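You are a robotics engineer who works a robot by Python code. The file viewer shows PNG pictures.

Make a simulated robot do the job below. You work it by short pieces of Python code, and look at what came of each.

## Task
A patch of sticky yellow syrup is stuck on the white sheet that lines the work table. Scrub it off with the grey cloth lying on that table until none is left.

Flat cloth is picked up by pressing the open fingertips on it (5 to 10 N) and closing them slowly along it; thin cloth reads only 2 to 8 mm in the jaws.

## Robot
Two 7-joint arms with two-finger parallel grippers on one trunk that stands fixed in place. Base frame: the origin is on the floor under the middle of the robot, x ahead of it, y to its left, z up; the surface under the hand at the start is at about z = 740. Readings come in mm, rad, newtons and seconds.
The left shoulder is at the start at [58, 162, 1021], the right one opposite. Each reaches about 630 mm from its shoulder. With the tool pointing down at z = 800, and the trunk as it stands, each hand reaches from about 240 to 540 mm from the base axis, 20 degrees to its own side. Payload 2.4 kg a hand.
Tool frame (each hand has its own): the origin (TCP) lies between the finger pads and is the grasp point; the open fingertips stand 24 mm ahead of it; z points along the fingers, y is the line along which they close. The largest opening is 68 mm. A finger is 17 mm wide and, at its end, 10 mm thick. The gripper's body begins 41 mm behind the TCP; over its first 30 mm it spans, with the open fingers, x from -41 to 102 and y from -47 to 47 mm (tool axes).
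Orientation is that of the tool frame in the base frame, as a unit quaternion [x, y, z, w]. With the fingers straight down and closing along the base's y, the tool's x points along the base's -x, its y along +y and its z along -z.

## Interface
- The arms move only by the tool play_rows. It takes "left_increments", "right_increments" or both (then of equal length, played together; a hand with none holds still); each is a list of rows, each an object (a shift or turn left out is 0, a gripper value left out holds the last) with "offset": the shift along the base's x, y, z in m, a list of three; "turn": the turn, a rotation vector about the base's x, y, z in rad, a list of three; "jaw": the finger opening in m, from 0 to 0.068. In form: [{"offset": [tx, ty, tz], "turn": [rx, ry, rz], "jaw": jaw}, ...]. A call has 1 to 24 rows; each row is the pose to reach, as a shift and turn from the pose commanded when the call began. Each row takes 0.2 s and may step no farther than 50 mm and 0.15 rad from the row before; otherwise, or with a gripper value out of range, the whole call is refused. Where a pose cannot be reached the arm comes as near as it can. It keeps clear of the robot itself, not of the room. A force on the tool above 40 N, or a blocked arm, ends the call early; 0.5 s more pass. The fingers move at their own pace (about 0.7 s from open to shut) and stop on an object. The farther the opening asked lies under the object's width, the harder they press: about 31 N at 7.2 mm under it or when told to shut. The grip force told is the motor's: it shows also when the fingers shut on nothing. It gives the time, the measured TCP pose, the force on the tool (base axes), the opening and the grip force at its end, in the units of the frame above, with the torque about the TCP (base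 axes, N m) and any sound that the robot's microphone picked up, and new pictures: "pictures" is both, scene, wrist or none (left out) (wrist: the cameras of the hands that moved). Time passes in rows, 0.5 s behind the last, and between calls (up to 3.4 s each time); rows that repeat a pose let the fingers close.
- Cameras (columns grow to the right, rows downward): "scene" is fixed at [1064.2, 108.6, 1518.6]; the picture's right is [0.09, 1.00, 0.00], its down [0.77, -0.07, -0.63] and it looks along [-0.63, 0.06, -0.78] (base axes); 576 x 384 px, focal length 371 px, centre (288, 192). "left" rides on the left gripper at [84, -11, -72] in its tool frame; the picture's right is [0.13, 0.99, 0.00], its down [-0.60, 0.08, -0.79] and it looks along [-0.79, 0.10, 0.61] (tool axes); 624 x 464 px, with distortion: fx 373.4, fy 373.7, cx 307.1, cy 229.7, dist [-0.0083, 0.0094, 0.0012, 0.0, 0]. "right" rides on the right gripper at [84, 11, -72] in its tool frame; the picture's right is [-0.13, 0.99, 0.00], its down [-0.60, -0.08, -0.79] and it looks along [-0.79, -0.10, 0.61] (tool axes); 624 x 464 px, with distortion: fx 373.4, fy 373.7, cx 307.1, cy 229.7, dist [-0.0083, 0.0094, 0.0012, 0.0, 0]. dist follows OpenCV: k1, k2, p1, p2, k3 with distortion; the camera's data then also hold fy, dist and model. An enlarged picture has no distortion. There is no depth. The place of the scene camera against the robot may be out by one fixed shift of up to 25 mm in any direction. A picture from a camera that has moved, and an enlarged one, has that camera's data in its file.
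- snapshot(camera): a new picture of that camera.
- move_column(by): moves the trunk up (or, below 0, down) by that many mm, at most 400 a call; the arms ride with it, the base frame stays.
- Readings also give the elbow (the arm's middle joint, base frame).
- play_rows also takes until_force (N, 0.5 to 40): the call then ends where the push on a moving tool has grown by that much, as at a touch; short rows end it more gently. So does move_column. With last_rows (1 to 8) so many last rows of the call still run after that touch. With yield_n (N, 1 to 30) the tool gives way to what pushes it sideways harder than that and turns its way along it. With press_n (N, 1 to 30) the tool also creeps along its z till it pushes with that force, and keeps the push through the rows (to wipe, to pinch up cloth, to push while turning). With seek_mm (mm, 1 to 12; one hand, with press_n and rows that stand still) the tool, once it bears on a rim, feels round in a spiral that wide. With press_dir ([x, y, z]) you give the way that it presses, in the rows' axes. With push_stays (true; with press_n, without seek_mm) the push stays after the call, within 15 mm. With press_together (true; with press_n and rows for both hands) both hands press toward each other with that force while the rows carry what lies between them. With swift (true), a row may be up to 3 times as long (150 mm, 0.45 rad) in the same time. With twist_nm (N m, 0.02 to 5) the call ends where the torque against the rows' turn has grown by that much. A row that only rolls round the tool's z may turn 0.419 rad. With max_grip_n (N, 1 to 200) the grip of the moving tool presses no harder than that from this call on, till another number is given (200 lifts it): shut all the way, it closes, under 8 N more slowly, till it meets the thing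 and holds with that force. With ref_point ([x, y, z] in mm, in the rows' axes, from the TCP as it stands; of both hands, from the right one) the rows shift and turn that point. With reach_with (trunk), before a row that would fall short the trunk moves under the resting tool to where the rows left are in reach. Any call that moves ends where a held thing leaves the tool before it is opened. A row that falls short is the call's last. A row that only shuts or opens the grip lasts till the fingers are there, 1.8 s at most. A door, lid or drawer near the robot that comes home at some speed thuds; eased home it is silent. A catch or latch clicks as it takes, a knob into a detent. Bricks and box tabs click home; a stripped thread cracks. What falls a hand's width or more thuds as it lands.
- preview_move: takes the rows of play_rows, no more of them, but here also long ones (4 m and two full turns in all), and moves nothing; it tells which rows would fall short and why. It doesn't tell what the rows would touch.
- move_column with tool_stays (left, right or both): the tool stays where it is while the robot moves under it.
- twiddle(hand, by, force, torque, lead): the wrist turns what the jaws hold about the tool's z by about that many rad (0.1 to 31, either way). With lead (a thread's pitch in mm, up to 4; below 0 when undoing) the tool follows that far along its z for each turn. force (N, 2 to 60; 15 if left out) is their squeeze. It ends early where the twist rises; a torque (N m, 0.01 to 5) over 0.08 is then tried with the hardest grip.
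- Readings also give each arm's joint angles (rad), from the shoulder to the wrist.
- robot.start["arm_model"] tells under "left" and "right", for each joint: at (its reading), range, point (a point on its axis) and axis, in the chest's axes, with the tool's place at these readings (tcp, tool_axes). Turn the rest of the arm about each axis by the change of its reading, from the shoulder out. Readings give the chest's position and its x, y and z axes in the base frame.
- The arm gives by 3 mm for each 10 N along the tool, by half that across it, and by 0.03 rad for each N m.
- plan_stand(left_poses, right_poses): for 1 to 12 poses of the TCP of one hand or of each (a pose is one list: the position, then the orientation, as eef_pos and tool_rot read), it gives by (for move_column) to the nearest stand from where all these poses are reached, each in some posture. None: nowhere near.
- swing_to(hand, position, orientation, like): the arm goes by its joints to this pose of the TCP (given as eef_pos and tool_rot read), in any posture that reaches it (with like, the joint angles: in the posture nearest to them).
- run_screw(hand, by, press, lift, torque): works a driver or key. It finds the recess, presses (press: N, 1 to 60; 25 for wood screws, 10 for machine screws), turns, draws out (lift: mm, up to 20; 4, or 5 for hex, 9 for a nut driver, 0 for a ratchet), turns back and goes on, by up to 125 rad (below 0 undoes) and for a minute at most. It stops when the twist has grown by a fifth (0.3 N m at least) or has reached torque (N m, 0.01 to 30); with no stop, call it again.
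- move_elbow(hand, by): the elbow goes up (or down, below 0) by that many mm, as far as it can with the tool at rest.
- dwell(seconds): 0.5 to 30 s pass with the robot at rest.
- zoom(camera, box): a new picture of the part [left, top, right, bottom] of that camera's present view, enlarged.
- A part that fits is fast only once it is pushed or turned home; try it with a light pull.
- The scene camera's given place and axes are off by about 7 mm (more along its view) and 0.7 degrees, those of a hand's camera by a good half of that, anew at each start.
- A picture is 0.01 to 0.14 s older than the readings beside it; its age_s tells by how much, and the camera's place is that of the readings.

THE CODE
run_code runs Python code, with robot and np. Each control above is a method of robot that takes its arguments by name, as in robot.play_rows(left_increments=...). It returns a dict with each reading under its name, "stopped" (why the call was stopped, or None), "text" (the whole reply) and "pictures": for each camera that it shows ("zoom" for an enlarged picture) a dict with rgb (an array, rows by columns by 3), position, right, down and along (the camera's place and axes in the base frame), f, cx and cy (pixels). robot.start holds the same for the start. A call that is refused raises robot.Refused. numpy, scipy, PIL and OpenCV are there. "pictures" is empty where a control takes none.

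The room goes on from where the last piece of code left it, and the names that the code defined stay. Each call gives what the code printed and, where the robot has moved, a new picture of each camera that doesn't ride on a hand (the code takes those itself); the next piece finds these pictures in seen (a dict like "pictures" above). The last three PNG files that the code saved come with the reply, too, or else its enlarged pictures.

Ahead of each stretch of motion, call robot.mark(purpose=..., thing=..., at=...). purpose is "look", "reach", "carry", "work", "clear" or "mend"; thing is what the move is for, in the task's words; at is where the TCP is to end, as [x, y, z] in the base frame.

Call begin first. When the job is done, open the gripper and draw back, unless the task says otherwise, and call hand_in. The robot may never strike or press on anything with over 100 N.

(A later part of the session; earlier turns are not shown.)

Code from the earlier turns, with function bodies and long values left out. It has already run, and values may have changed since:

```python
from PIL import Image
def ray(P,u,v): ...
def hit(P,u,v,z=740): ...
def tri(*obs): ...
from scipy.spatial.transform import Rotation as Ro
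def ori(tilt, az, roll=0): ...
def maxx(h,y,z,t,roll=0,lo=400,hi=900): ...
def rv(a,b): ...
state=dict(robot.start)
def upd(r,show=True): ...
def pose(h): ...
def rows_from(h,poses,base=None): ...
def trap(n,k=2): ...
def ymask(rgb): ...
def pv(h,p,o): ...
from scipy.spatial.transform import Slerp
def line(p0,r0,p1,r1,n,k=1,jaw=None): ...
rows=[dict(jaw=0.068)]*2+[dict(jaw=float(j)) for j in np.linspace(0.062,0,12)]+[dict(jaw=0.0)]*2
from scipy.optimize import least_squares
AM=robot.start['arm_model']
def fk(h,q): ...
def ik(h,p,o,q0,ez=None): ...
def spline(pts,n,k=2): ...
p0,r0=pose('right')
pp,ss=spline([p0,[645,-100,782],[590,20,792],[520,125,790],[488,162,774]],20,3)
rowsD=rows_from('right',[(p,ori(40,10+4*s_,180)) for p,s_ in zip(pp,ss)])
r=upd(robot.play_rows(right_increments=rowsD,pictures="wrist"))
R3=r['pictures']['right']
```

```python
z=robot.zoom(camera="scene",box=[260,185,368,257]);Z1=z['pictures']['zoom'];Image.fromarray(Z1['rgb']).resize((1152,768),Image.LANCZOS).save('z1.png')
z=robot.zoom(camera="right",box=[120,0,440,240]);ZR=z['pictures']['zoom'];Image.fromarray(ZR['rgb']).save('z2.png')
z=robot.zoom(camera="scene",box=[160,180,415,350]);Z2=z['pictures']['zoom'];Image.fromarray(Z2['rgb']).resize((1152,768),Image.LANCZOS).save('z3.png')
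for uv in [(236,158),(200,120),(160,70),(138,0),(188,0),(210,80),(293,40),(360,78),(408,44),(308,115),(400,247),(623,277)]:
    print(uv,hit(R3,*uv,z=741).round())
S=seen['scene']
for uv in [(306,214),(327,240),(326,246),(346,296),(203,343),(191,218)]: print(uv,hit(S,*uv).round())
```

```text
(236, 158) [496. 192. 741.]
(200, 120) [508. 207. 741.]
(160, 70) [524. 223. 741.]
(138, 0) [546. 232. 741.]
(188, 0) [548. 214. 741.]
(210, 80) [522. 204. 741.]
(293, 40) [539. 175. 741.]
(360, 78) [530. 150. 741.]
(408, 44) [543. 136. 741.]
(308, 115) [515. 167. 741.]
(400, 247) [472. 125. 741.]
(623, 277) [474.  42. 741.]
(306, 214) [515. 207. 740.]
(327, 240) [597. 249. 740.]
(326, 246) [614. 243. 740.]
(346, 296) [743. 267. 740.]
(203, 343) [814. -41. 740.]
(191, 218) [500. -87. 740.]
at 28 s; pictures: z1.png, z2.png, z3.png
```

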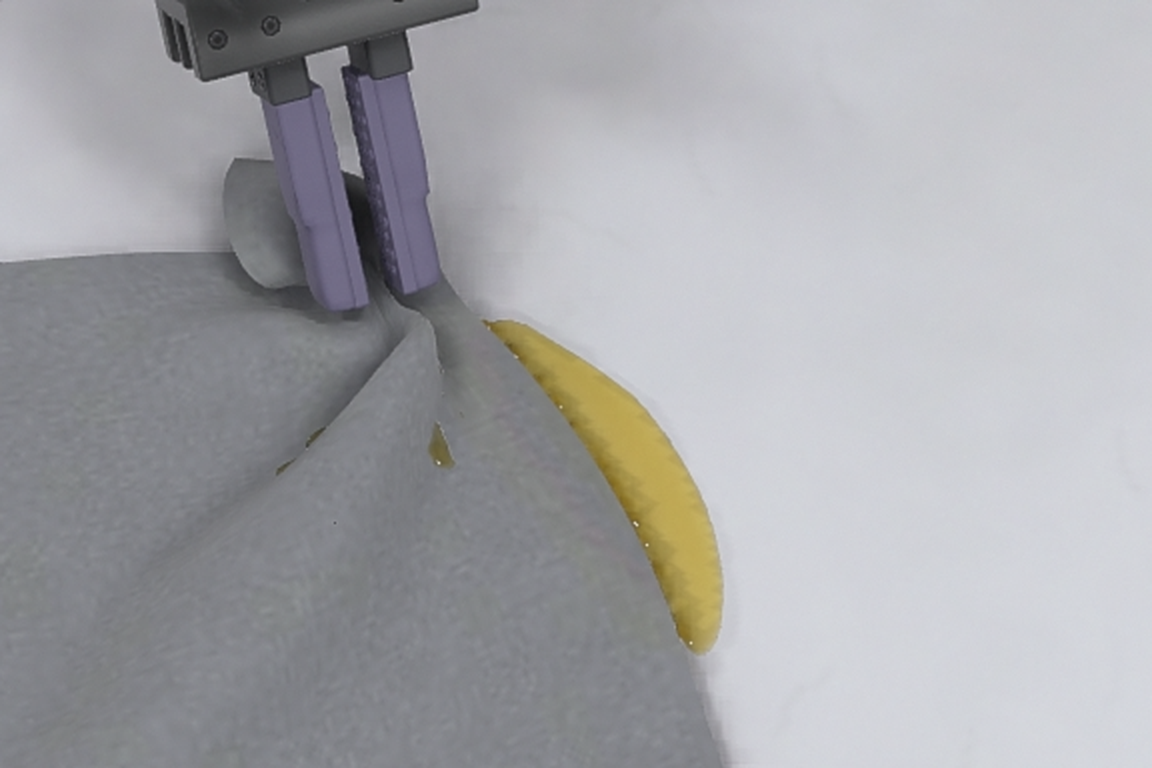

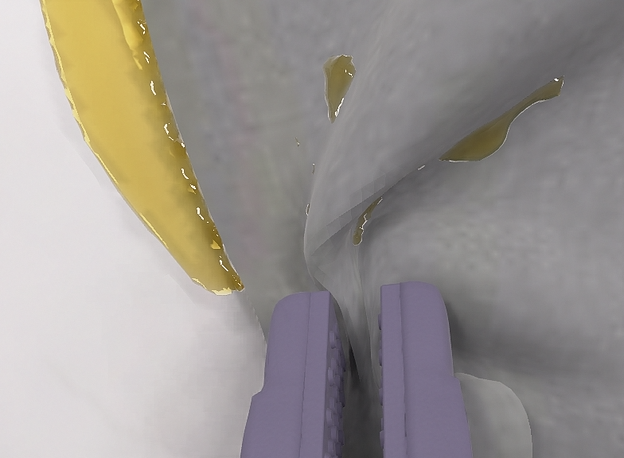

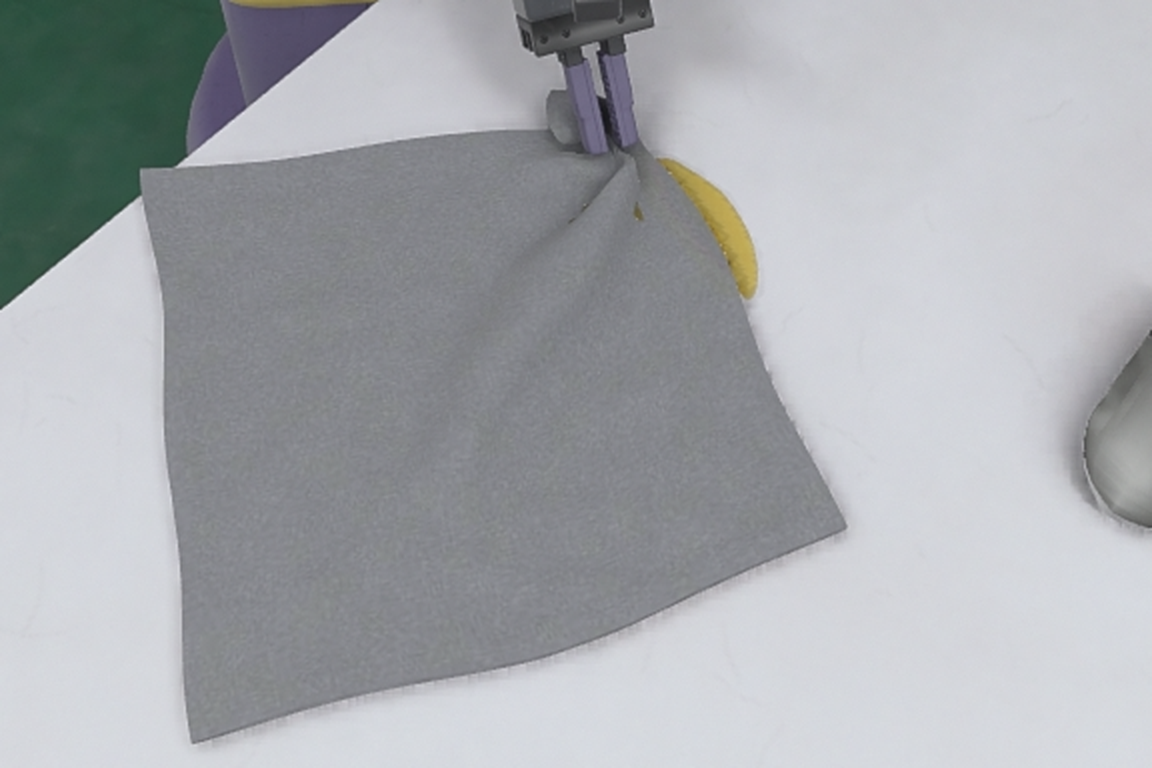

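```python
qL=np.array(state['left_joint angles'])
Lmid=np.array([265,275,830.])
qm=ik('left',Lmid,ori(8,0,0),qL)[0];print(qm)
tgt=np.array([575,105,830.]);oL=ori(26,-15,0)
qt=ik('left',tgt,oL,np.array([2.0,.4,-1.2,1,1.3,-1.6,0.5]),ez=870);print(qt)
for s_ in np.linspace(0,1,11):
    a,b,c=fk('left',qm+(qt[0]-qm)*s_);print(round(s_,1),a.round(),b.as_matrix()[:,2].round(2),c[3].round())
# ridge in scene
off=np.array([-15,-16,0])
for uv in [(620,160),(590,230),(540,300),(480,370),(420,450),(510,400)]:
    print(uv,(hit(Z2,uv[0]/2,uv[1]/2,748)+off).round())
for uv in [(140,170),(192,742),(846,526),(618,150)]:
    print(uv,(hit(Z2,uv[0]/2,uv[1]/2,744)+off).round())
for p,t in [([585,105,768],22),([595,100,768],26),([605,95,768],28)]:
    print(p,t,ik('left',np.array(p),ori(t,-15,0),qt[0],ez=870), robot.plan_stand(left_poses=[p+list(ori(t,-15,0).as_quat())])['text'])
```

```text
[ 1.    2.05 -0.01  2.22  2.23 -1.71  0.57]
(array([ 2.09,  0.31, -1.07,  0.93,  1.21, -1.68,  0.29]), np.float64(0.0), array([332., 212., 870.]))
0.0 [266. 276. 831.] [ 0.14  0.   -0.99] [ 57. 374. 921.]
0.1 [298. 293. 832.] [ 0.26 -0.13 -0.96] [ 74. 391. 886.]
0.2 [332. 306. 827.] [ 0.34 -0.24 -0.91] [100. 400. 854.]
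0.3 [369. 310. 819.] [ 0.38 -0.33 -0.86] [132. 401. 828.]
0.4 [409. 304. 809.] [ 0.4  -0.4  -0.83] [169. 393. 810.]
0.5 [449. 286. 800.] [ 0.39 -0.43 -0.81] [207. 378. 801.]
0.6 [486. 258. 795.] [ 0.38 -0.44 -0.82] [244. 355. 801.]
0.7 [518. 223. 795.] [ 0.36 -0.41 -0.84] [278. 327. 810.]
0.8 [544. 183. 800.] [ 0.35 -0.35 -0.87] [304. 292. 825.]
0.9 [563. 144. 811.] [ 0.37 -0.25 -0.89] [323. 254. 846.]
1.0 [575. 106. 829.] [ 0.42 -0.11 -0.9 ] [332. 213. 870.]
(620, 160) [508. 168. 748.]
(590, 230) [553. 146. 748.]
(540, 300) [594. 115. 748.]
(480, 370) [632.  82. 748.]
(420, 450) [674.  49. 748.]
(510, 400) [651.  96. 748.]
(140, 170) [ 487. -102.  744.]
(192, 742) [803. -57. 744.]
(846, 526) [731. 253. 744.]
(618, 150) [498. 168. 744.]
[585, 105, 768] 22 (array([ 2.13,  0.34, -1.5 ,  0.9 ,  1.52, -1.44,  0.31]), np.float64(0.0), array([331., 217., 869.])) by: None
[595, 100, 768] 26 (array([ 2.13,  0.34, -1.53,  0.92,  1.52, -1.35,  0.33]), np.float64(0.0), array([331., 217., 869.])) by: None
[605, 95, 768] 28 (array([ 2.13,  0.3 , -1.55,  0.85,  1.52, -1.3 ,  0.31]), np.float64(0.0), array([333., 208., 869.])) by: None
at 28 s; pictures: scene
```

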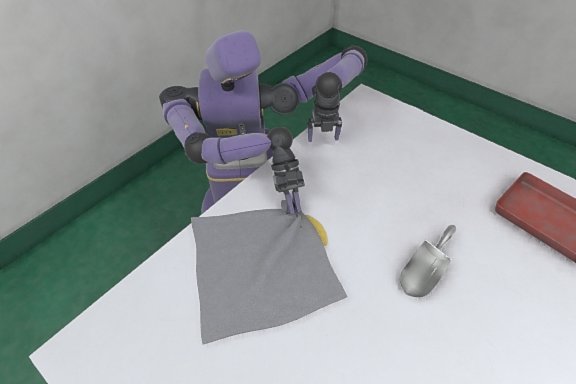

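```python
p0,r0=pose('right');pl,rl=pose('left')
park=np.array([430,-215,870.])
n=15
pp,ss=spline([p0,p0+[-4,-8,30],[470,80,850],[450,-70,870],park],n,2)
posesR=[(p0,r0,0.02),(p0,r0,0.032),(p0+[0,0,1],r0,0.034)]+[(p,ori(40,14-24*s_,180),0.034 if i<2 else 0.05) for i,(p,s_) in enumerate(zip(pp,ss))]
Lmid=np.array([268,277,845.])
posesL=[(pl,rl)]*12+line(pl,rl,Lmid,ori(9,0,0),6)
rr=rows_from('right',posesR);rl_=rows_from('left',posesL)
t=robot.preview_move(right_increments=rr,left_increments=rl_)['text'];print(t)
if 'every row' in t:
    robot.mark(purpose="clear",thing="grey cloth",at=park.tolist())
    r=upd(robot.play_rows(right_increments=rr,left_increments=rl_))
    z=robot.zoom(camera="scene",box=[260,185,368,257]);Z1b=z['pictures']['zoom'];Image.fromarray(Z1b['rgb']).resize((1152,768),Image.LANCZOS).save('z1.png')
    print(ymask(Z1['rgb']).sum(),ymask(Z1b['rgb']).sum())
```

```text
rows 18 max step 35.3 0.032
rows 18 max step 10.6 0.032
every row is in reach
t: 33.7
left_eef_pos: [267.0, 276.3, 845.7]
left_tool_rot: [0.0, 0.997, 0.0, 0.08]
left_wrist_force: [0.0, -0.5, -0.2]
left_moment: [0.01, 0.0, 0.0]
left_finger_gap: 68.0
left_gripper_force: 0.0
left_joint angles: [0.991, 2.065, 0.056, 2.176, 2.269, -1.747, 0.559]
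left_elbow: [54.1, 372.7, 925.6]
right_eef_pos: [429.6, -216.0, 869.4]
right_tool_rot: [0.937, -0.081, 0.34, 0.03]
right_wrist_force: [0.3, 0.4, -0.5]
right_moment: [0.03, 0.01, 0.01]
right_finger_gap: 50.3
right_gripper_force: 0.0
right_joint angles: [2.365, 1.075, -1.269, 2.051, -1.703, 1.787, 1.075]
right_elbow: [222.7, -361.1, 886.7]
left joints allow a turn about the tool's z of: [3.665, -2.793]
right joints allow a turn about the tool's z of: [1.92, -4.014]
trunk travel left (down, up): [-37.0, 812.0]
chest position: [88.3, 1.0, 823.3]
chest axes: [[0.9381, -0.0001, -0.3463], [0.0, 1.0, -0.0003], [0.3463, 0.0003, 0.9381]]
5959 4991
at 34 s; pictures: scene, z1.png
```

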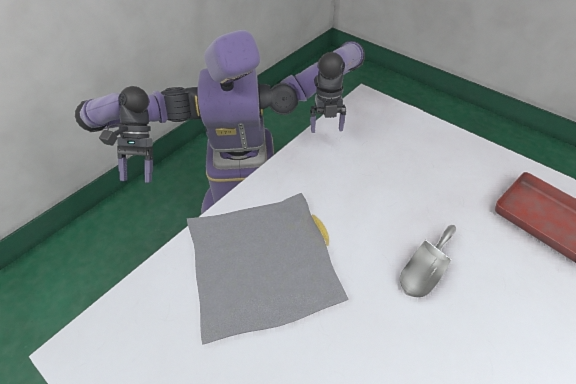

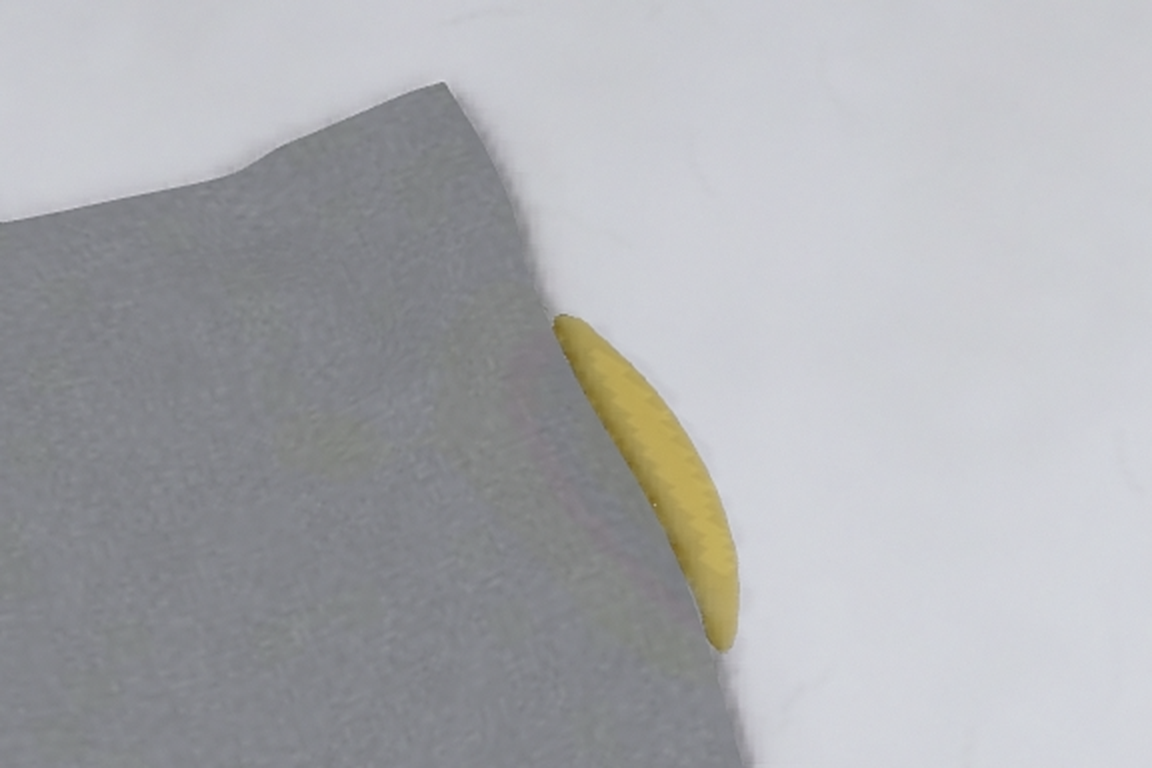

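```python
S=seen['scene']
cs=np.array([hit(S,*uv,744)+off for uv in [(304,195),(187,218),(202,343),(347,299)]]);print(cs.round(),cs.mean(0))
oL=ori(24,-6,0);tgt=np.array([578,92,822.])
qt=ik('left',tgt,oL,np.array([2.2,.3,-1.4,1,1.4,-1.6,0.4]),ez=890);print(qt)
print(ik('left',np.array([592,88,764.]),oL,qt[0],ez=875))
qm=np.array(state['left_joint angles'])
for s_ in np.linspace(0,1,6):
    a,b,c=fk('left',qm+(qt[0]-qm)*s_);print(round(s_,1),a.round(),c[3].round())
robot.mark(purpose="reach",thing="grey cloth",at=[592,88,768])
r=upd(robot.swing_to(hand='left',position=tgt.tolist(),orientation=oL.as_quat().tolist(),like=qt[0].tolist()))
r=robot.snapshot(camera="left");L2=r['pictures']['left'];Image.fromarray(L2['rgb']).save('l.png')
```

```text
[[ 441.  193.  744.]
 [ 487. -112.  744.]
 [ 800.  -58.  744.]
 [ 737.  251.  744.]] [616.03753072  68.61027994 744.        ]
(array([ 2.2 ,  0.25, -1.37,  0.84,  1.4 , -1.59,  0.47]), np.float64(0.0), array([329., 196., 890.]))
(array([ 2.16,  0.27, -1.61,  0.88,  1.53, -1.37,  0.52]), np.float64(0.0), array([333., 200., 874.]))
0.0 [263. 274. 848.] [ 55. 371. 926.]
0.2 [329. 305. 834.] [ 99. 399. 854.]
0.4 [411. 294. 804.] [173. 391. 810.]
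0.6 [489. 235. 783.] [253. 349. 806.]
0.8 [545. 155. 784.] [311. 280. 839.]
1.0 [577.  91. 819.] [330. 196. 889.]
t: 35.8
left_eef_pos: [470.8, 255.7, 786.1]
left_tool_rot: [-0.054, 0.947, -0.285, 0.135]
left_wrist_force: [-0.1, 0.2, -0.4]
left_moment: [0.01, 0.0, 0.0]
left_finger_gap: 68.0
left_gripper_force: 0.2
left_joint angles: [1.644, 1.086, -0.703, 1.47, 1.796, -1.677, 0.532]
left_elbow: [229.6, 365.8, 800.5]
right_eef_pos: [429.8, -216.2, 869.3]
right_tool_rot: [0.937, -0.081, 0.34, 0.03]
right_wrist_force: [0.9, 0.1, -0.1]
right_moment: [0.02, -0.01, 0.0]
right_finger_gap: 50.3
right_gripper_force: 0.1
right_joint angles: [2.367, 1.077, -1.267, 2.054, -1.7, 1.791, 1.075]
right_elbow: [222.7, -361.1, 886.7]
trunk travel left (down, up): [-37.0, 812.0]
chest position: [88.8, 0.8, 825.0]
chest axes: [[0.9376, -0.0004, -0.3478], [0.0002, 1.0, -0.0004], [0.3478, 0.0003, 0.9376]]
stops so far: 1, the hardest at 51 N
stopped (left hand): the force on the tool passed its limit at 51 N (the readings are from after the stop); the commanded pose is now the measured one
at 36 s; hardest force stop 51 N; pictures: scene, l.png
```

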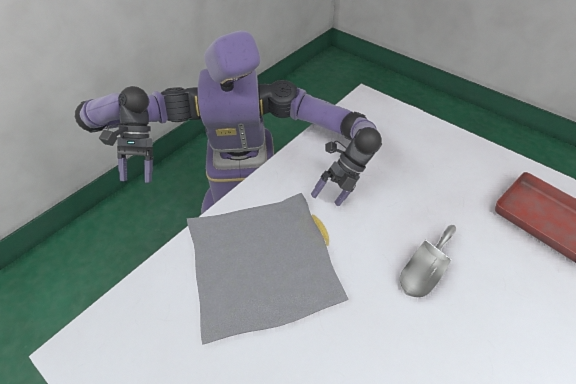

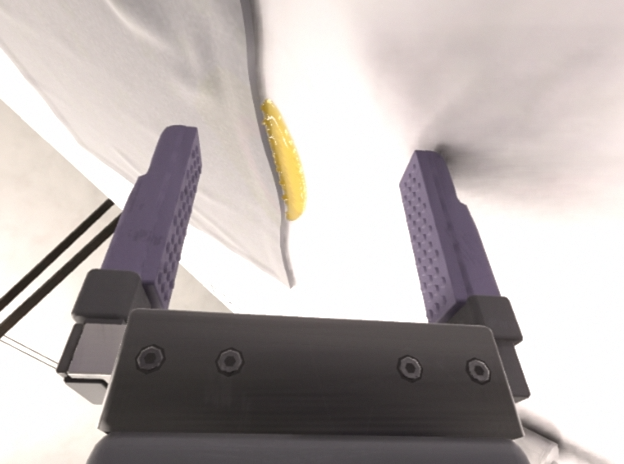

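```python
def lowest(p,o):
    pts=[[sx*8.5,sy*44,24] for sx in(-1,1) for sy in(-1,1)]+[[x,y,z] for x in(-41,102) for y in(-47,47) for z in(-41,-71)]
    w=o.apply(pts)+p;return round(w[:4,2].min()),round(w[4:,2].min())
pl,rl=pose('left');print('now',lowest(pl,rl))
pp,ss=spline([pl,pl+[8,-10,22],[540,160,825],[585,91,805]],11,2)
sl=Slerp([0,1],Ro.concatenate([rl,oL]))
posesL=[(p,sl(s_)) for p,s_ in zip(pp,ss)]
q=np.array(state['left_joint angles'])
for p,o in posesL:
    q,e,el=ik('left',p,o,q);print(p.round(),lowest(p,o),q,e,el)
rowsL=rows_from('left',posesL);print(robot.preview_move(left_increments=rowsL)['text'])
```

```text
now (741, 770)
[473. 253. 795.] (749, 779) [ 1.69  1.04 -0.72  1.42  1.76 -1.7   0.52] 0.0 [240. 359. 808.]
[478. 246. 808.] (764, 792) [ 1.76  0.99 -0.74  1.4   1.71 -1.74  0.54] 0.0 [250. 351. 816.]
[489. 232. 814.] (772, 800) [ 1.82  0.92 -0.78  1.38  1.64 -1.76  0.55] 0.0 [264. 340. 823.]
[503. 213. 820.] (779, 806) [ 1.88  0.83 -0.83  1.34  1.56 -1.77  0.56] 0.0 [280. 324. 830.]
[518. 191. 823.] (785, 811) [ 1.93  0.73 -0.89  1.29  1.48 -1.77  0.56] 0.0 [295. 305. 839.]
[533. 170. 825.] (789, 814) [ 1.98  0.63 -0.94  1.22  1.41 -1.76  0.55] 0.0 [308. 284. 847.]
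[547. 150. 824.] (791, 815) [ 2.02  0.53 -0.99  1.14  1.35 -1.75  0.53] 0.0 [318. 263. 855.]
[560. 130. 821.] (790, 813) [ 2.04  0.44 -1.04  1.06  1.29 -1.72  0.51] 0.0 [326. 242. 860.]
[573. 111. 814.] (786, 808) [ 2.06  0.34 -1.09  0.96  1.23 -1.68  0.48] 0.0 [332. 218. 864.]
[581.  98. 808.] (782, 804) [ 2.07  0.26 -1.13  0.88  1.19 -1.65  0.46] 0.0 [336. 201. 866.]
[585.  91. 805.] (780, 801) [ 2.08  0.23 -1.15  0.84  1.17 -1.64  0.45] 0.0 [337. 191. 867.]
rows 11 max step 26.5 0.068
every row is in reach
at 36 s; pictures: scene
```

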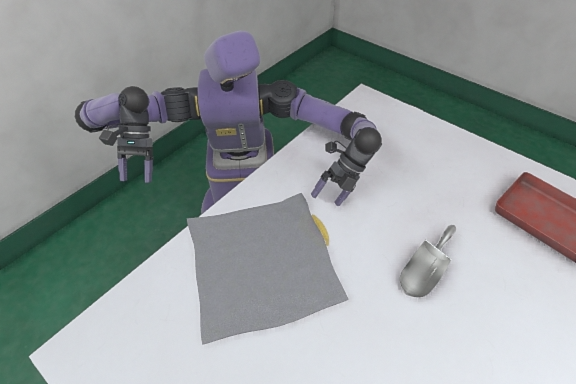

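```python
pp,ss=spline([pl,pl+[8,-10,22],[535,165,822],[583,98,805],[592,88,784]],12,2)
posesL=[(p,sl(min(1,s_*1.1))) for p,s_ in zip(pp,ss)]
print([lowest(p,o) for p,o in posesL])
rowsL=rows_from('left',posesL);t=robot.preview_move(left_increments=rowsL)['text'];print(t)
assert 'every row' in t and min(min(lowest(p,o)) for p,o in posesL)>745
robot.mark(purpose="mend",thing="grey cloth",at=[592,88,784])
r=upd(robot.play_rows(left_increments=rowsL),False)
print(r['left_eef_pos'],r['left_elbow'],r['left_joint angles'],r['stopped'])
assert r['stopped'] is None
robot.mark(purpose="reach",thing="grey cloth",at=[592,88,769])
r=upd(robot.play_rows(left_increments=[dict(offset=[0,0,-0.003*i]) for i in range(1,9)],until_force=3,pictures="wrist"))
L2=r['pictures']['left'];Image.fromarray(L2['rgb']).save('l.png')
```

```text
[(749, 778), (763, 792), (771, 799), (777, 804), (782, 809), (786, 811), (788, 812), (787, 810), (784, 806), (779, 800), (767, 788), (759, 780)]
rows 12 max step 25.8 0.067
every row is in reach
[591.9, 86.7, 785.0] [336.3, 192.7, 853.3] [2.019, 0.232, -1.114, 0.897, 1.126, -1.628, 0.471] None
t: 40.6
left_eef_pos: [591.4, 88.7, 768.1]
left_tool_rot: [0.054, 0.977, -0.011, 0.207]
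left_wrist_force: [0.4, -1.0, 2.6]
left_moment: [0.04, -0.02, 0.01]
left_finger_gap: 68.0
left_gripper_force: 0.0
left_joint angles: [1.972, 0.258, -1.115, 0.946, 1.112, -1.607, 0.489]
left_elbow: [339.8, 202.1, 841.4]
right_eef_pos: [428.5, -216.7, 868.4]
right_tool_rot: [0.937, -0.08, 0.338, 0.03]
right_wrist_force: [-0.3, -0.1, 0.3]
right_moment: [-0.01, -0.01, -0.03]
right_finger_gap: 50.3
right_gripper_force: 0.0
right_joint angles: [2.367, 1.077, -1.265, 2.054, -1.7, 1.791, 1.077]
right_elbow: [223.4, -360.1, 884.4]
left joints allow a turn about the tool's z of: [3.491, -2.618]
trunk travel left (down, up): [-37.0, 812.0]
chest position: [90.3, -1.1, 824.6]
chest axes: [[0.9375, 0.0004, -0.3479], [0.0, 1.0, 0.0011], [0.348, -0.0011, 0.9375]]
stops so far: 1, the hardest at 51 N
stopped in row 7 (left hand): the force on the tool changed by as much as was asked; the commanded pose now lies on the row's line, as far along as the tool got
at 41 s; pictures: scene, l.png
```

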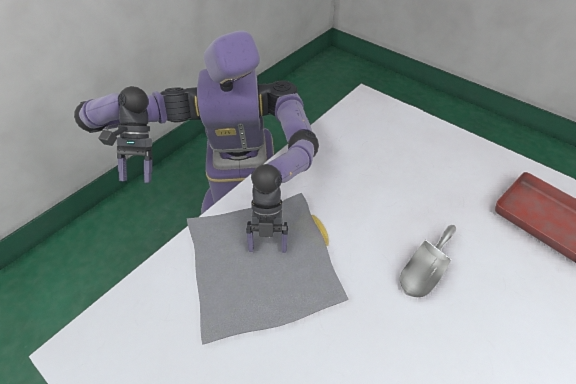

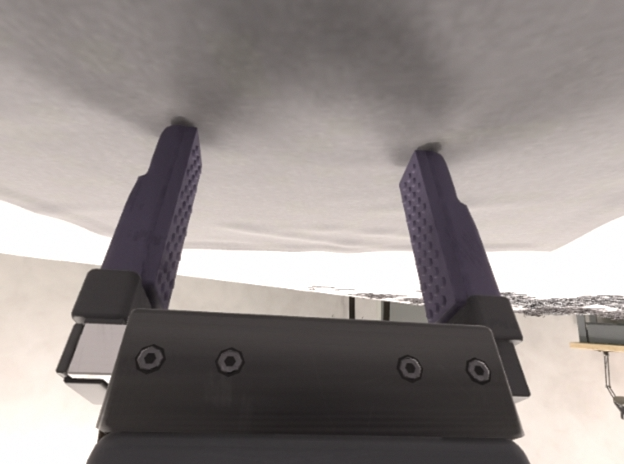

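```python
robot.mark(purpose="reach",thing="grey cloth",at=[592,88,767])
rows=[dict(jaw=0.068)]*2+[dict(jaw=float(j)) for j in np.linspace(0.062,0,10)]+[dict(jaw=0.0)]
r=upd(robot.play_rows(left_increments=rows,press_n=8,press_dir=[0,0,-1],pictures="wrist"))
L2=r['pictures']['left'];Image.fromarray(L2['rgb']).save('l.png')
z=robot.zoom(camera="scene",box=[260,185,368,257]);Z1b=z['pictures']['zoom'];Image.fromarray(Z1b['rgb']).resize((1152,768),Image.LANCZOS).save('z1.png')
```

```text
t: 48.3
left_eef_pos: [591.5, 88.6, 768.0]
left_tool_rot: [0.055, 0.976, -0.013, 0.212]
left_wrist_force: [1.1, -0.1, 9.1]
left_mean force: [0.68, -0.13, 7.81]
left_moment: [0.02, -0.05, -0.02]
left_finger_gap: 7.5
left_gripper_force: 4.1
left_joint angles: [1.963, 0.265, -1.107, 0.963, 1.107, -1.602, 0.496]
left_elbow: [339.2, 203.4, 838.4]
right_eef_pos: [428.3, -216.7, 868.7]
right_tool_rot: [0.936, -0.081, 0.34, 0.029]
right_wrist_force: [-0.3, 0.6, -0.1]
right_mean force: [-0.01, 0.09, -0.05]
right_moment: [-0.03, -0.01, 0.0]
right_finger_gap: 50.3
right_gripper_force: 0.1
right_joint angles: [2.367, 1.075, -1.267, 2.054, -1.702, 1.791, 1.077]
right_elbow: [223.4, -360.1, 884.4]
left joints allow a turn about the tool's z of: [3.491, -2.618]
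trunk travel left (down, up): [-37.0, 812.0]
chest position: [88.7, -0.4, 824.2]
chest axes: [[0.9378, 0.0004, -0.3473], [0.0, 1.0, 0.0013], [0.3473, -0.0012, 0.9378]]
stops so far: 1, the hardest at 51 N
at 48 s; pictures: scene, l.png, z1.png
```

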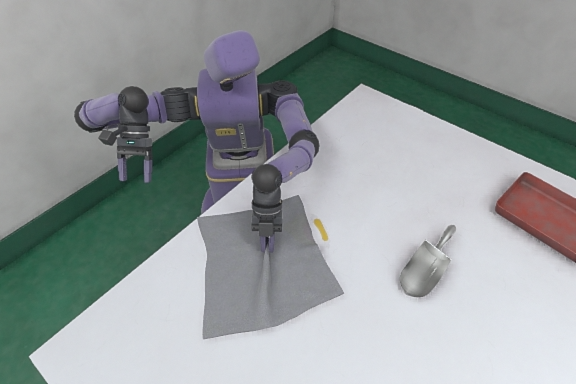

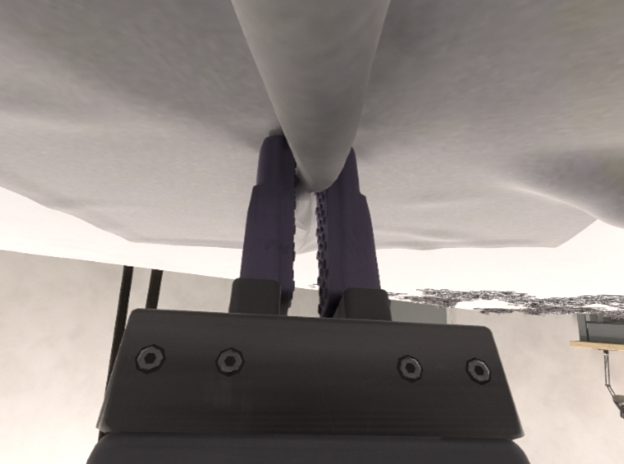

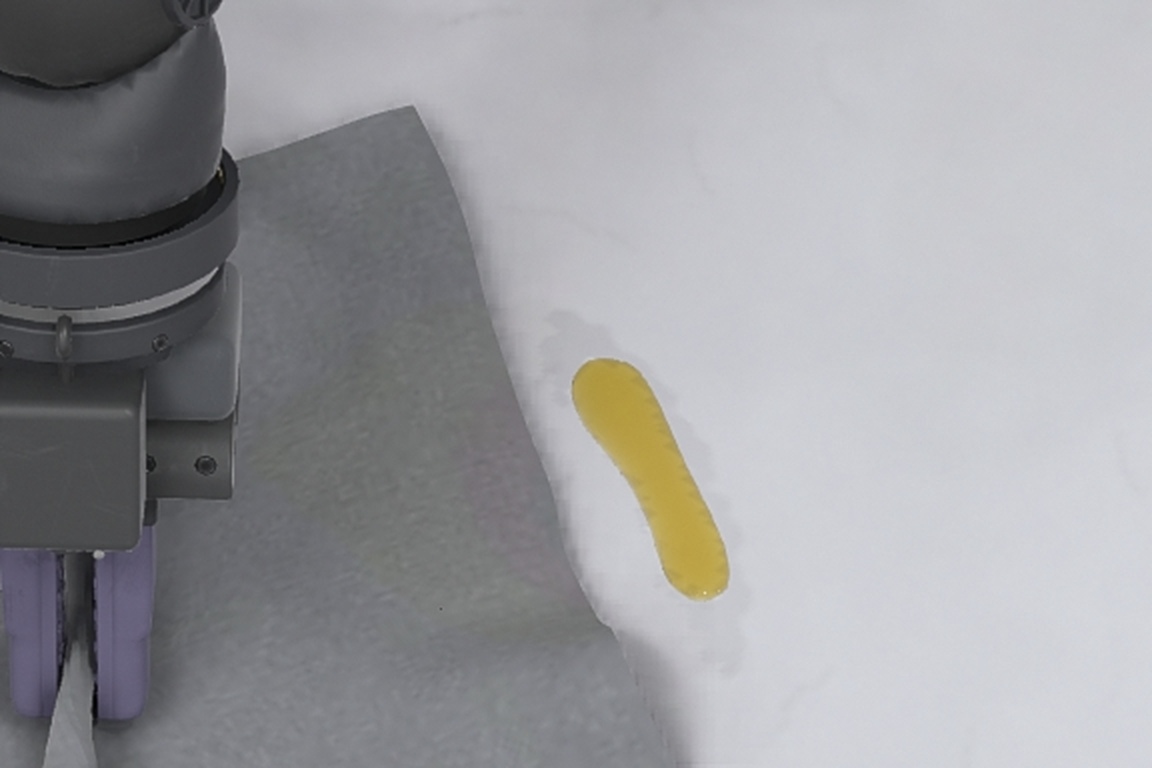

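```python
m=ymask(Z1b['rgb']);vs,us=np.nonzero(m)
pts=np.array([hit(Z1b,u,v,740)+off for u,v in zip(us[::3],vs[::3])]);print('bead',pts.mean(0),np.percentile(pts,1,axis=0),pts.max(0))
pl,rl=pose('left')
up=np.array([535,85,985.]);ou=ori(43,-4,0)
posesL=line(pl,rl,up,ou,13,3,jaw=0.0)
rowsL=rows_from('left',posesL);t=robot.preview_move(left_increments=rowsL)['text'];print(t)
assert 'every row' in t
robot.mark(purpose="carry",thing="grey cloth",at=up.tolist())
r=upd(robot.play_rows(left_increments=rowsL,pictures="wrist"))
L2=r['pictures']['left'];Image.fromarray(L2['rgb']).save('l.png')
z=robot.zoom(camera="scene",box=[220,170,370,270]);Z3=z['pictures']['zoom'];Image.fromarray(Z3['rgb']).resize((1152,768),Image.LANCZOS).save('z1.png')
```

```text
bead [549.96029514 222.95852229 740.        ] [518.14189574 208.43196737 740.        ] [585.01182102 236.35202243 740.        ]
rows 13 max step 22.4 0.033
every row is in reach
t: 51.9
left_eef_pos: [536.7, 87.1, 981.5]
left_tool_rot: [0.032, 0.932, -0.012, 0.362]
left_wrist_force: [0.9, 0.0, -0.8]
left_moment: [-0.02, 0.0, -0.02]
left_finger_gap: 4.8
left_gripper_force: 31.2
left_joint angles: [2.398, 0.229, -0.953, 0.976, 1.065, -1.826, 0.545]
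left_elbow: [308.2, 195.7, 941.4]
right_eef_pos: [428.5, -216.6, 868.5]
right_tool_rot: [0.936, -0.081, 0.34, 0.029]
right_wrist_force: [-0.1, 0.3, 0.3]
right_moment: [0.0, 0.01, 0.0]
right_finger_gap: 50.3
right_gripper_force: 0.0
right_joint angles: [2.367, 1.077, -1.265, 2.056, -1.7, 1.791, 1.077]
right_elbow: [223.4, -360.1, 884.4]
left joints allow a turn about the tool's z of: [3.491, -2.618]
trunk travel left (down, up): [-37.0, 812.0]
chest position: [90.7, -0.9, 824.2]
chest axes: [[0.9374, 0.0003, -0.3481], [0.0, 1.0, 0.001], [0.3481, -0.0009, 0.9374]]
stops so far: 1, the hardest at 51 N
at 53 s; pictures: scene, l.png, z1.png
```

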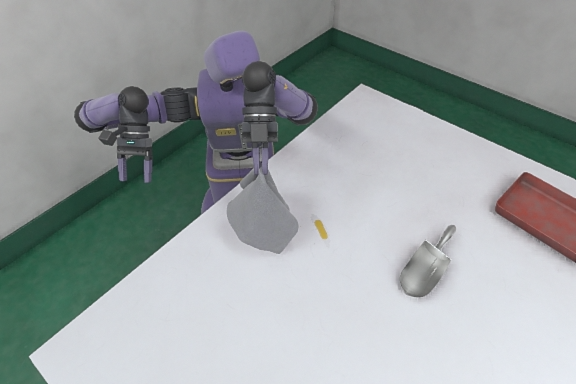

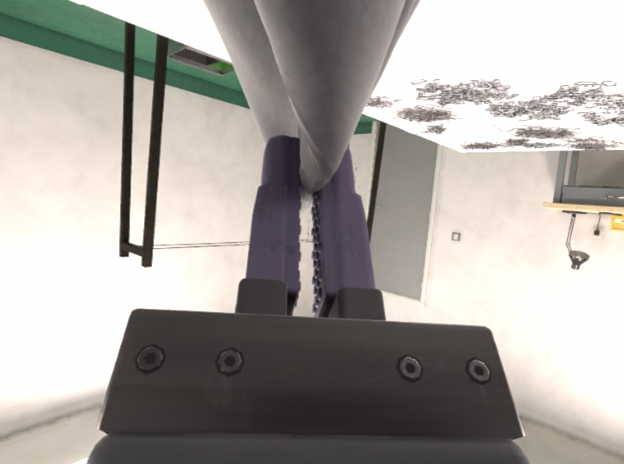

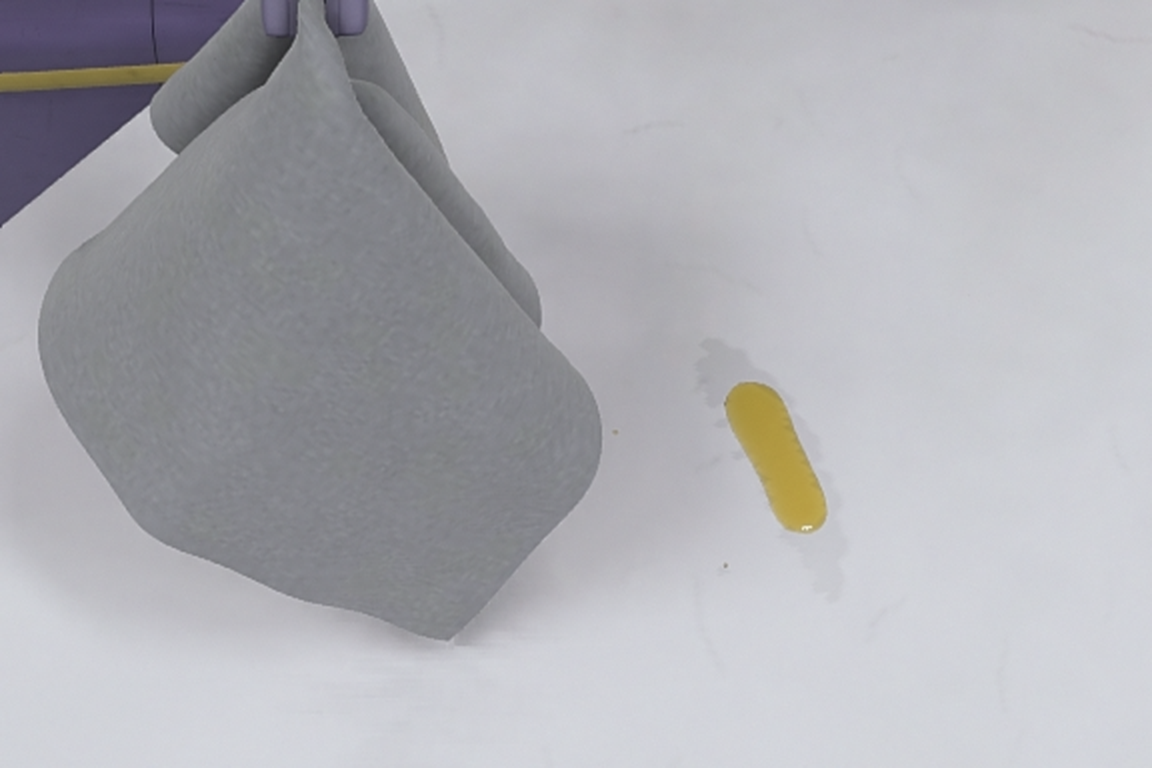

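```python
for uv in [(615,432),(725,566),(705,342),(835,598),(748,385),(805,530),(452,638)]:
    print(uv,(hit(Z3,uv[0]/2,uv[1]/2,740)+off).round())
pl,rl=pose('left')
oS=ori(23,5,0)
pp,ss=spline([pl,[538,150,986],[540,205,965],[543,220,905],[544,221,795]],20,3)
sl=Slerp([0,.35,.85,1],Ro.concatenate([rl,ori(42,4,0),oS,oS]))
posesL=[(p,sl(s_)) for p,s_ in zip(pp,ss)]
rowsL=rows_from('left',posesL);t=robot.preview_move(left_increments=rowsL)['text'];print(t,min(min(lowest(p,o)) for p,o in posesL))
assert 'every row' in t
robot.mark(purpose="carry",thing="grey cloth",at=[544,221,770])
r=upd(robot.play_rows(left_increments=rowsL),False)
print(r['left_eef_pos'],r['left_elbow'],r['left_wrist_force'],r['stopped'])
assert r['stopped'] is None
r=upd(robot.play_rows(left_increments=[dict(offset=[0,0,-0.004*i]) for i in range(1,9)],until_force=5,pictures="wrist"))
L2=r['pictures']['left'];Image.fromarray(L2['rgb']).save('l.png')
z=robot.zoom(camera="scene",box=[235,165,415,285]);Z4=z['pictures']['zoom'];Image.fromarray(Z4['rgb']).resize((1152,768),Image.LANCZOS).save('z1.png')
```

```text
(615, 432) [536. 172. 740.]
(725, 566) [590. 200. 740.]
(705, 342) [503. 206. 740.]
(835, 598) [604. 233. 740.]
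(748, 385) [522. 218. 740.]
(805, 530) [579. 228. 740.]
(452, 638) [607. 113. 740.]
rows 20 max step 19.8 0.039
every row is in reach 770
[543.2, 218.4, 796.2] [299.1, 297.7, 835.1] [0.3, 0.1, 0.8] None
t: 62.1
left_eef_pos: [543.7, 218.1, 781.6]
left_tool_rot: [-0.044, 0.979, 0.009, 0.201]
left_wrist_force: [-0.2, -0.5, 4.4]
left_moment: [-0.03, 0.0, -0.06]
left_finger_gap: 4.2
left_gripper_force: 30.9
left_joint angles: [1.911, 0.709, -1.014, 1.356, 1.168, -1.775, 0.597]
left_elbow: [298.5, 299.7, 828.4]
right_eef_pos: [429.8, -215.3, 868.8]
right_tool_rot: [0.937, -0.08, 0.339, 0.029]
right_wrist_force: [-0.8, 0.0, 1.0]
right_moment: [0.02, 0.0, 0.02]
right_finger_gap: 50.3
right_gripper_force: 0.1
right_joint angles: [2.368, 1.075, -1.265, 2.051, -1.7, 1.792, 1.075]
right_elbow: [221.5, -360.6, 884.5]
left joints allow a turn about the tool's z of: [3.491, -2.618]
trunk travel left (down, up): [-36.0, 813.0]
chest position: [90.3, 0.6, 823.2]
chest axes: [[0.9373, 0.0002, -0.3484], [-0.0001, 1.0, 0.0004], [0.3484, -0.0003, 0.9373]]
stops so far: 1, the hardest at 51 N
stopped in row 6 (left hand): the force on the tool changed by as much as was asked; the commanded pose now lies on the row's line, as far along as the tool got
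at 63 s; pictures: scene, l.png, z1.png
```

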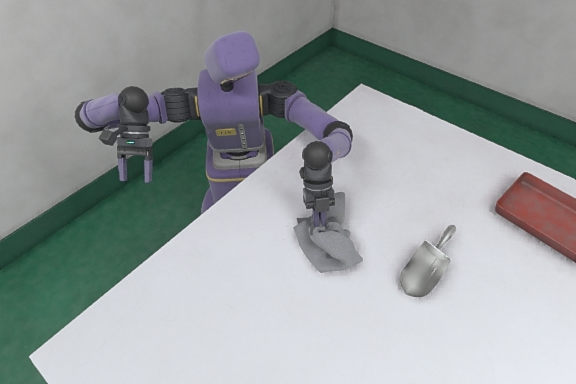

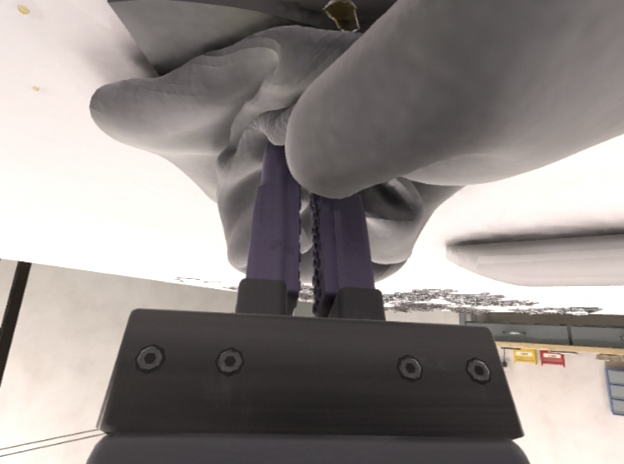

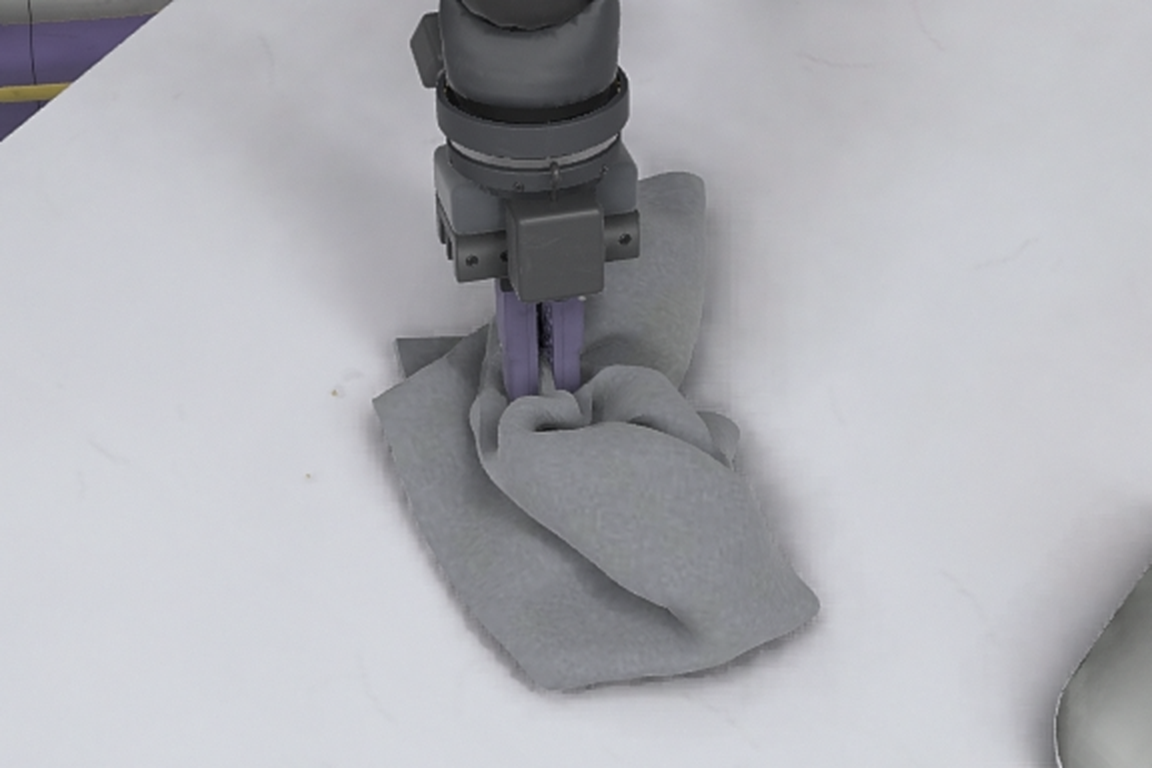

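```python
for uv in [(334,392),(308,476),(374,402),(820,604),(1055,730),(700,175)]:
    print(uv,(hit(Z4,uv[0]/2,uv[1]/2,740)+off).round())
def scrub(xy,f=10,tilts=None,show=False):
    pl,rl=pose('left')
    poses=[([x,y,pl[2]],rl if tilts is None else tilts[i]) for i,(x,y) in enumerate(xy)]
    rows=rows_from('left',poses);t=robot.preview_move(left_increments=rows)['text']
    assert 'every row' in t,t
    robot.mark(purpose="work",thing="sticky yellow syrup",at=[float(xy[-1][0]),float(xy[-1][1]),float(pl[2])])
    r=upd(robot.play_rows(left_increments=rows,press_n=f,press_dir=[0,0,-1],pictures="wrist"),show)
    print(r['t'],r['left_eef_pos'],'F',r['left_wrist_force'],'gap',r['left_finger_gap'],'elbow',r['left_elbow'],r['stopped'])
    Image.fromarray(r['pictures']['left']['rgb']).save('l.png')
    return r
def look(box,name='z1.png'):
    Z=robot.zoom(camera="scene",box=box)['pictures']['zoom'];Image.fromarray(Z['rgb']).resize((1152,768),Image.LANCZOS).save(name);return Z
k=np.arange(1,25);a=k*2*np.pi/8;g=np.minimum(1,k/6)
xy=np.c_[540+26*g*np.cos(a),220+17*g*np.sin(a)]
r=scrub(xy)
Z4=look([235,165,415,285])
```

```text
(334, 392) [533. 139. 740.]
(308, 476) [570. 126. 740.]
(374, 402) [539. 155. 740.]
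(820, 604) [643. 309. 740.]
(1055, 730) [700. 380. 740.]
(700, 175) [439. 303. 740.]
rows 24 max step 19.0 0
69.2 [565.4, 219.0, 777.9] F [-0.9, -2.4, 10.2] gap 4.8 elbow [312.3, 282.8, 829.7] None
at 70 s; pictures: scene, l.png, z1.png
```

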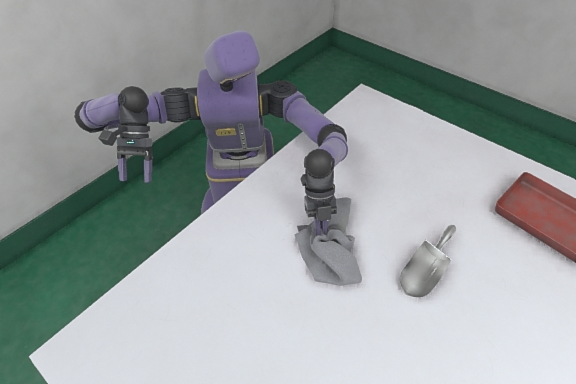

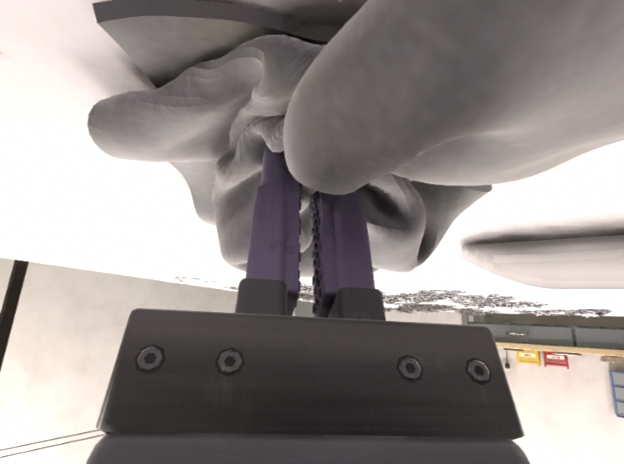

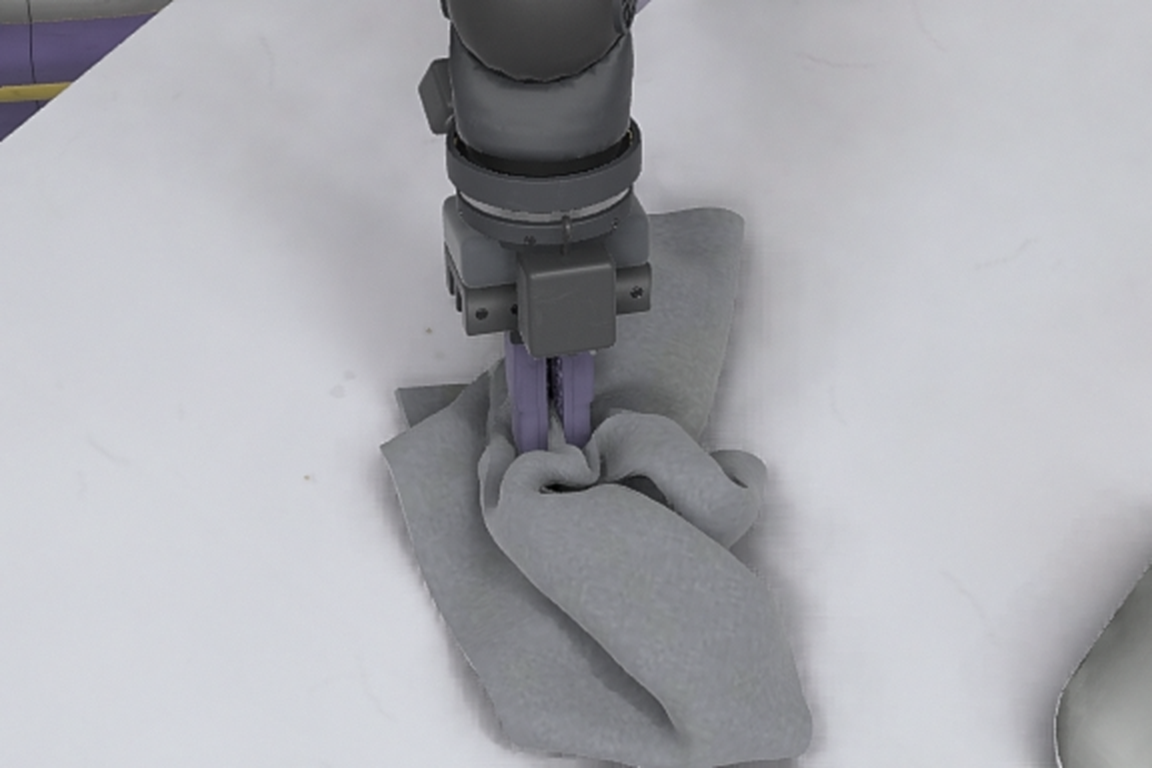

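```python
k=np.arange(0,24);a=k*2*np.pi/8
xy=np.c_[538+50*np.cos(a),232-60*k/24]
r=scrub(xy)
assert r['stopped'] is None
xy=np.c_[538+50*np.cos(a),172-62*k/24][:21]
r=scrub(xy)
Z4=look([220,165,400,285])
```

```text
rows 24 max step 35.4 0
79.5 [571.6, 175.7, 779.1] F [-2.2, -0.1, 10.2] gap 4.6 elbow [326.3, 253.0, 822.4] None
rows 21 max step 35.4 0
82.6 [498.8, 163.3, 783.1] F [-0.1, 1.1, 2.7] gap 4.6 elbow [305.4, 292.2, 799.1] stopped in row 6 (left hand): the arm was blocked (forearm on something outside); the commanded pose is now the measured one
at 84 s; hardest press of base, trunk or arm so far: 33 N; pictures: scene, l.png, z1.png
```

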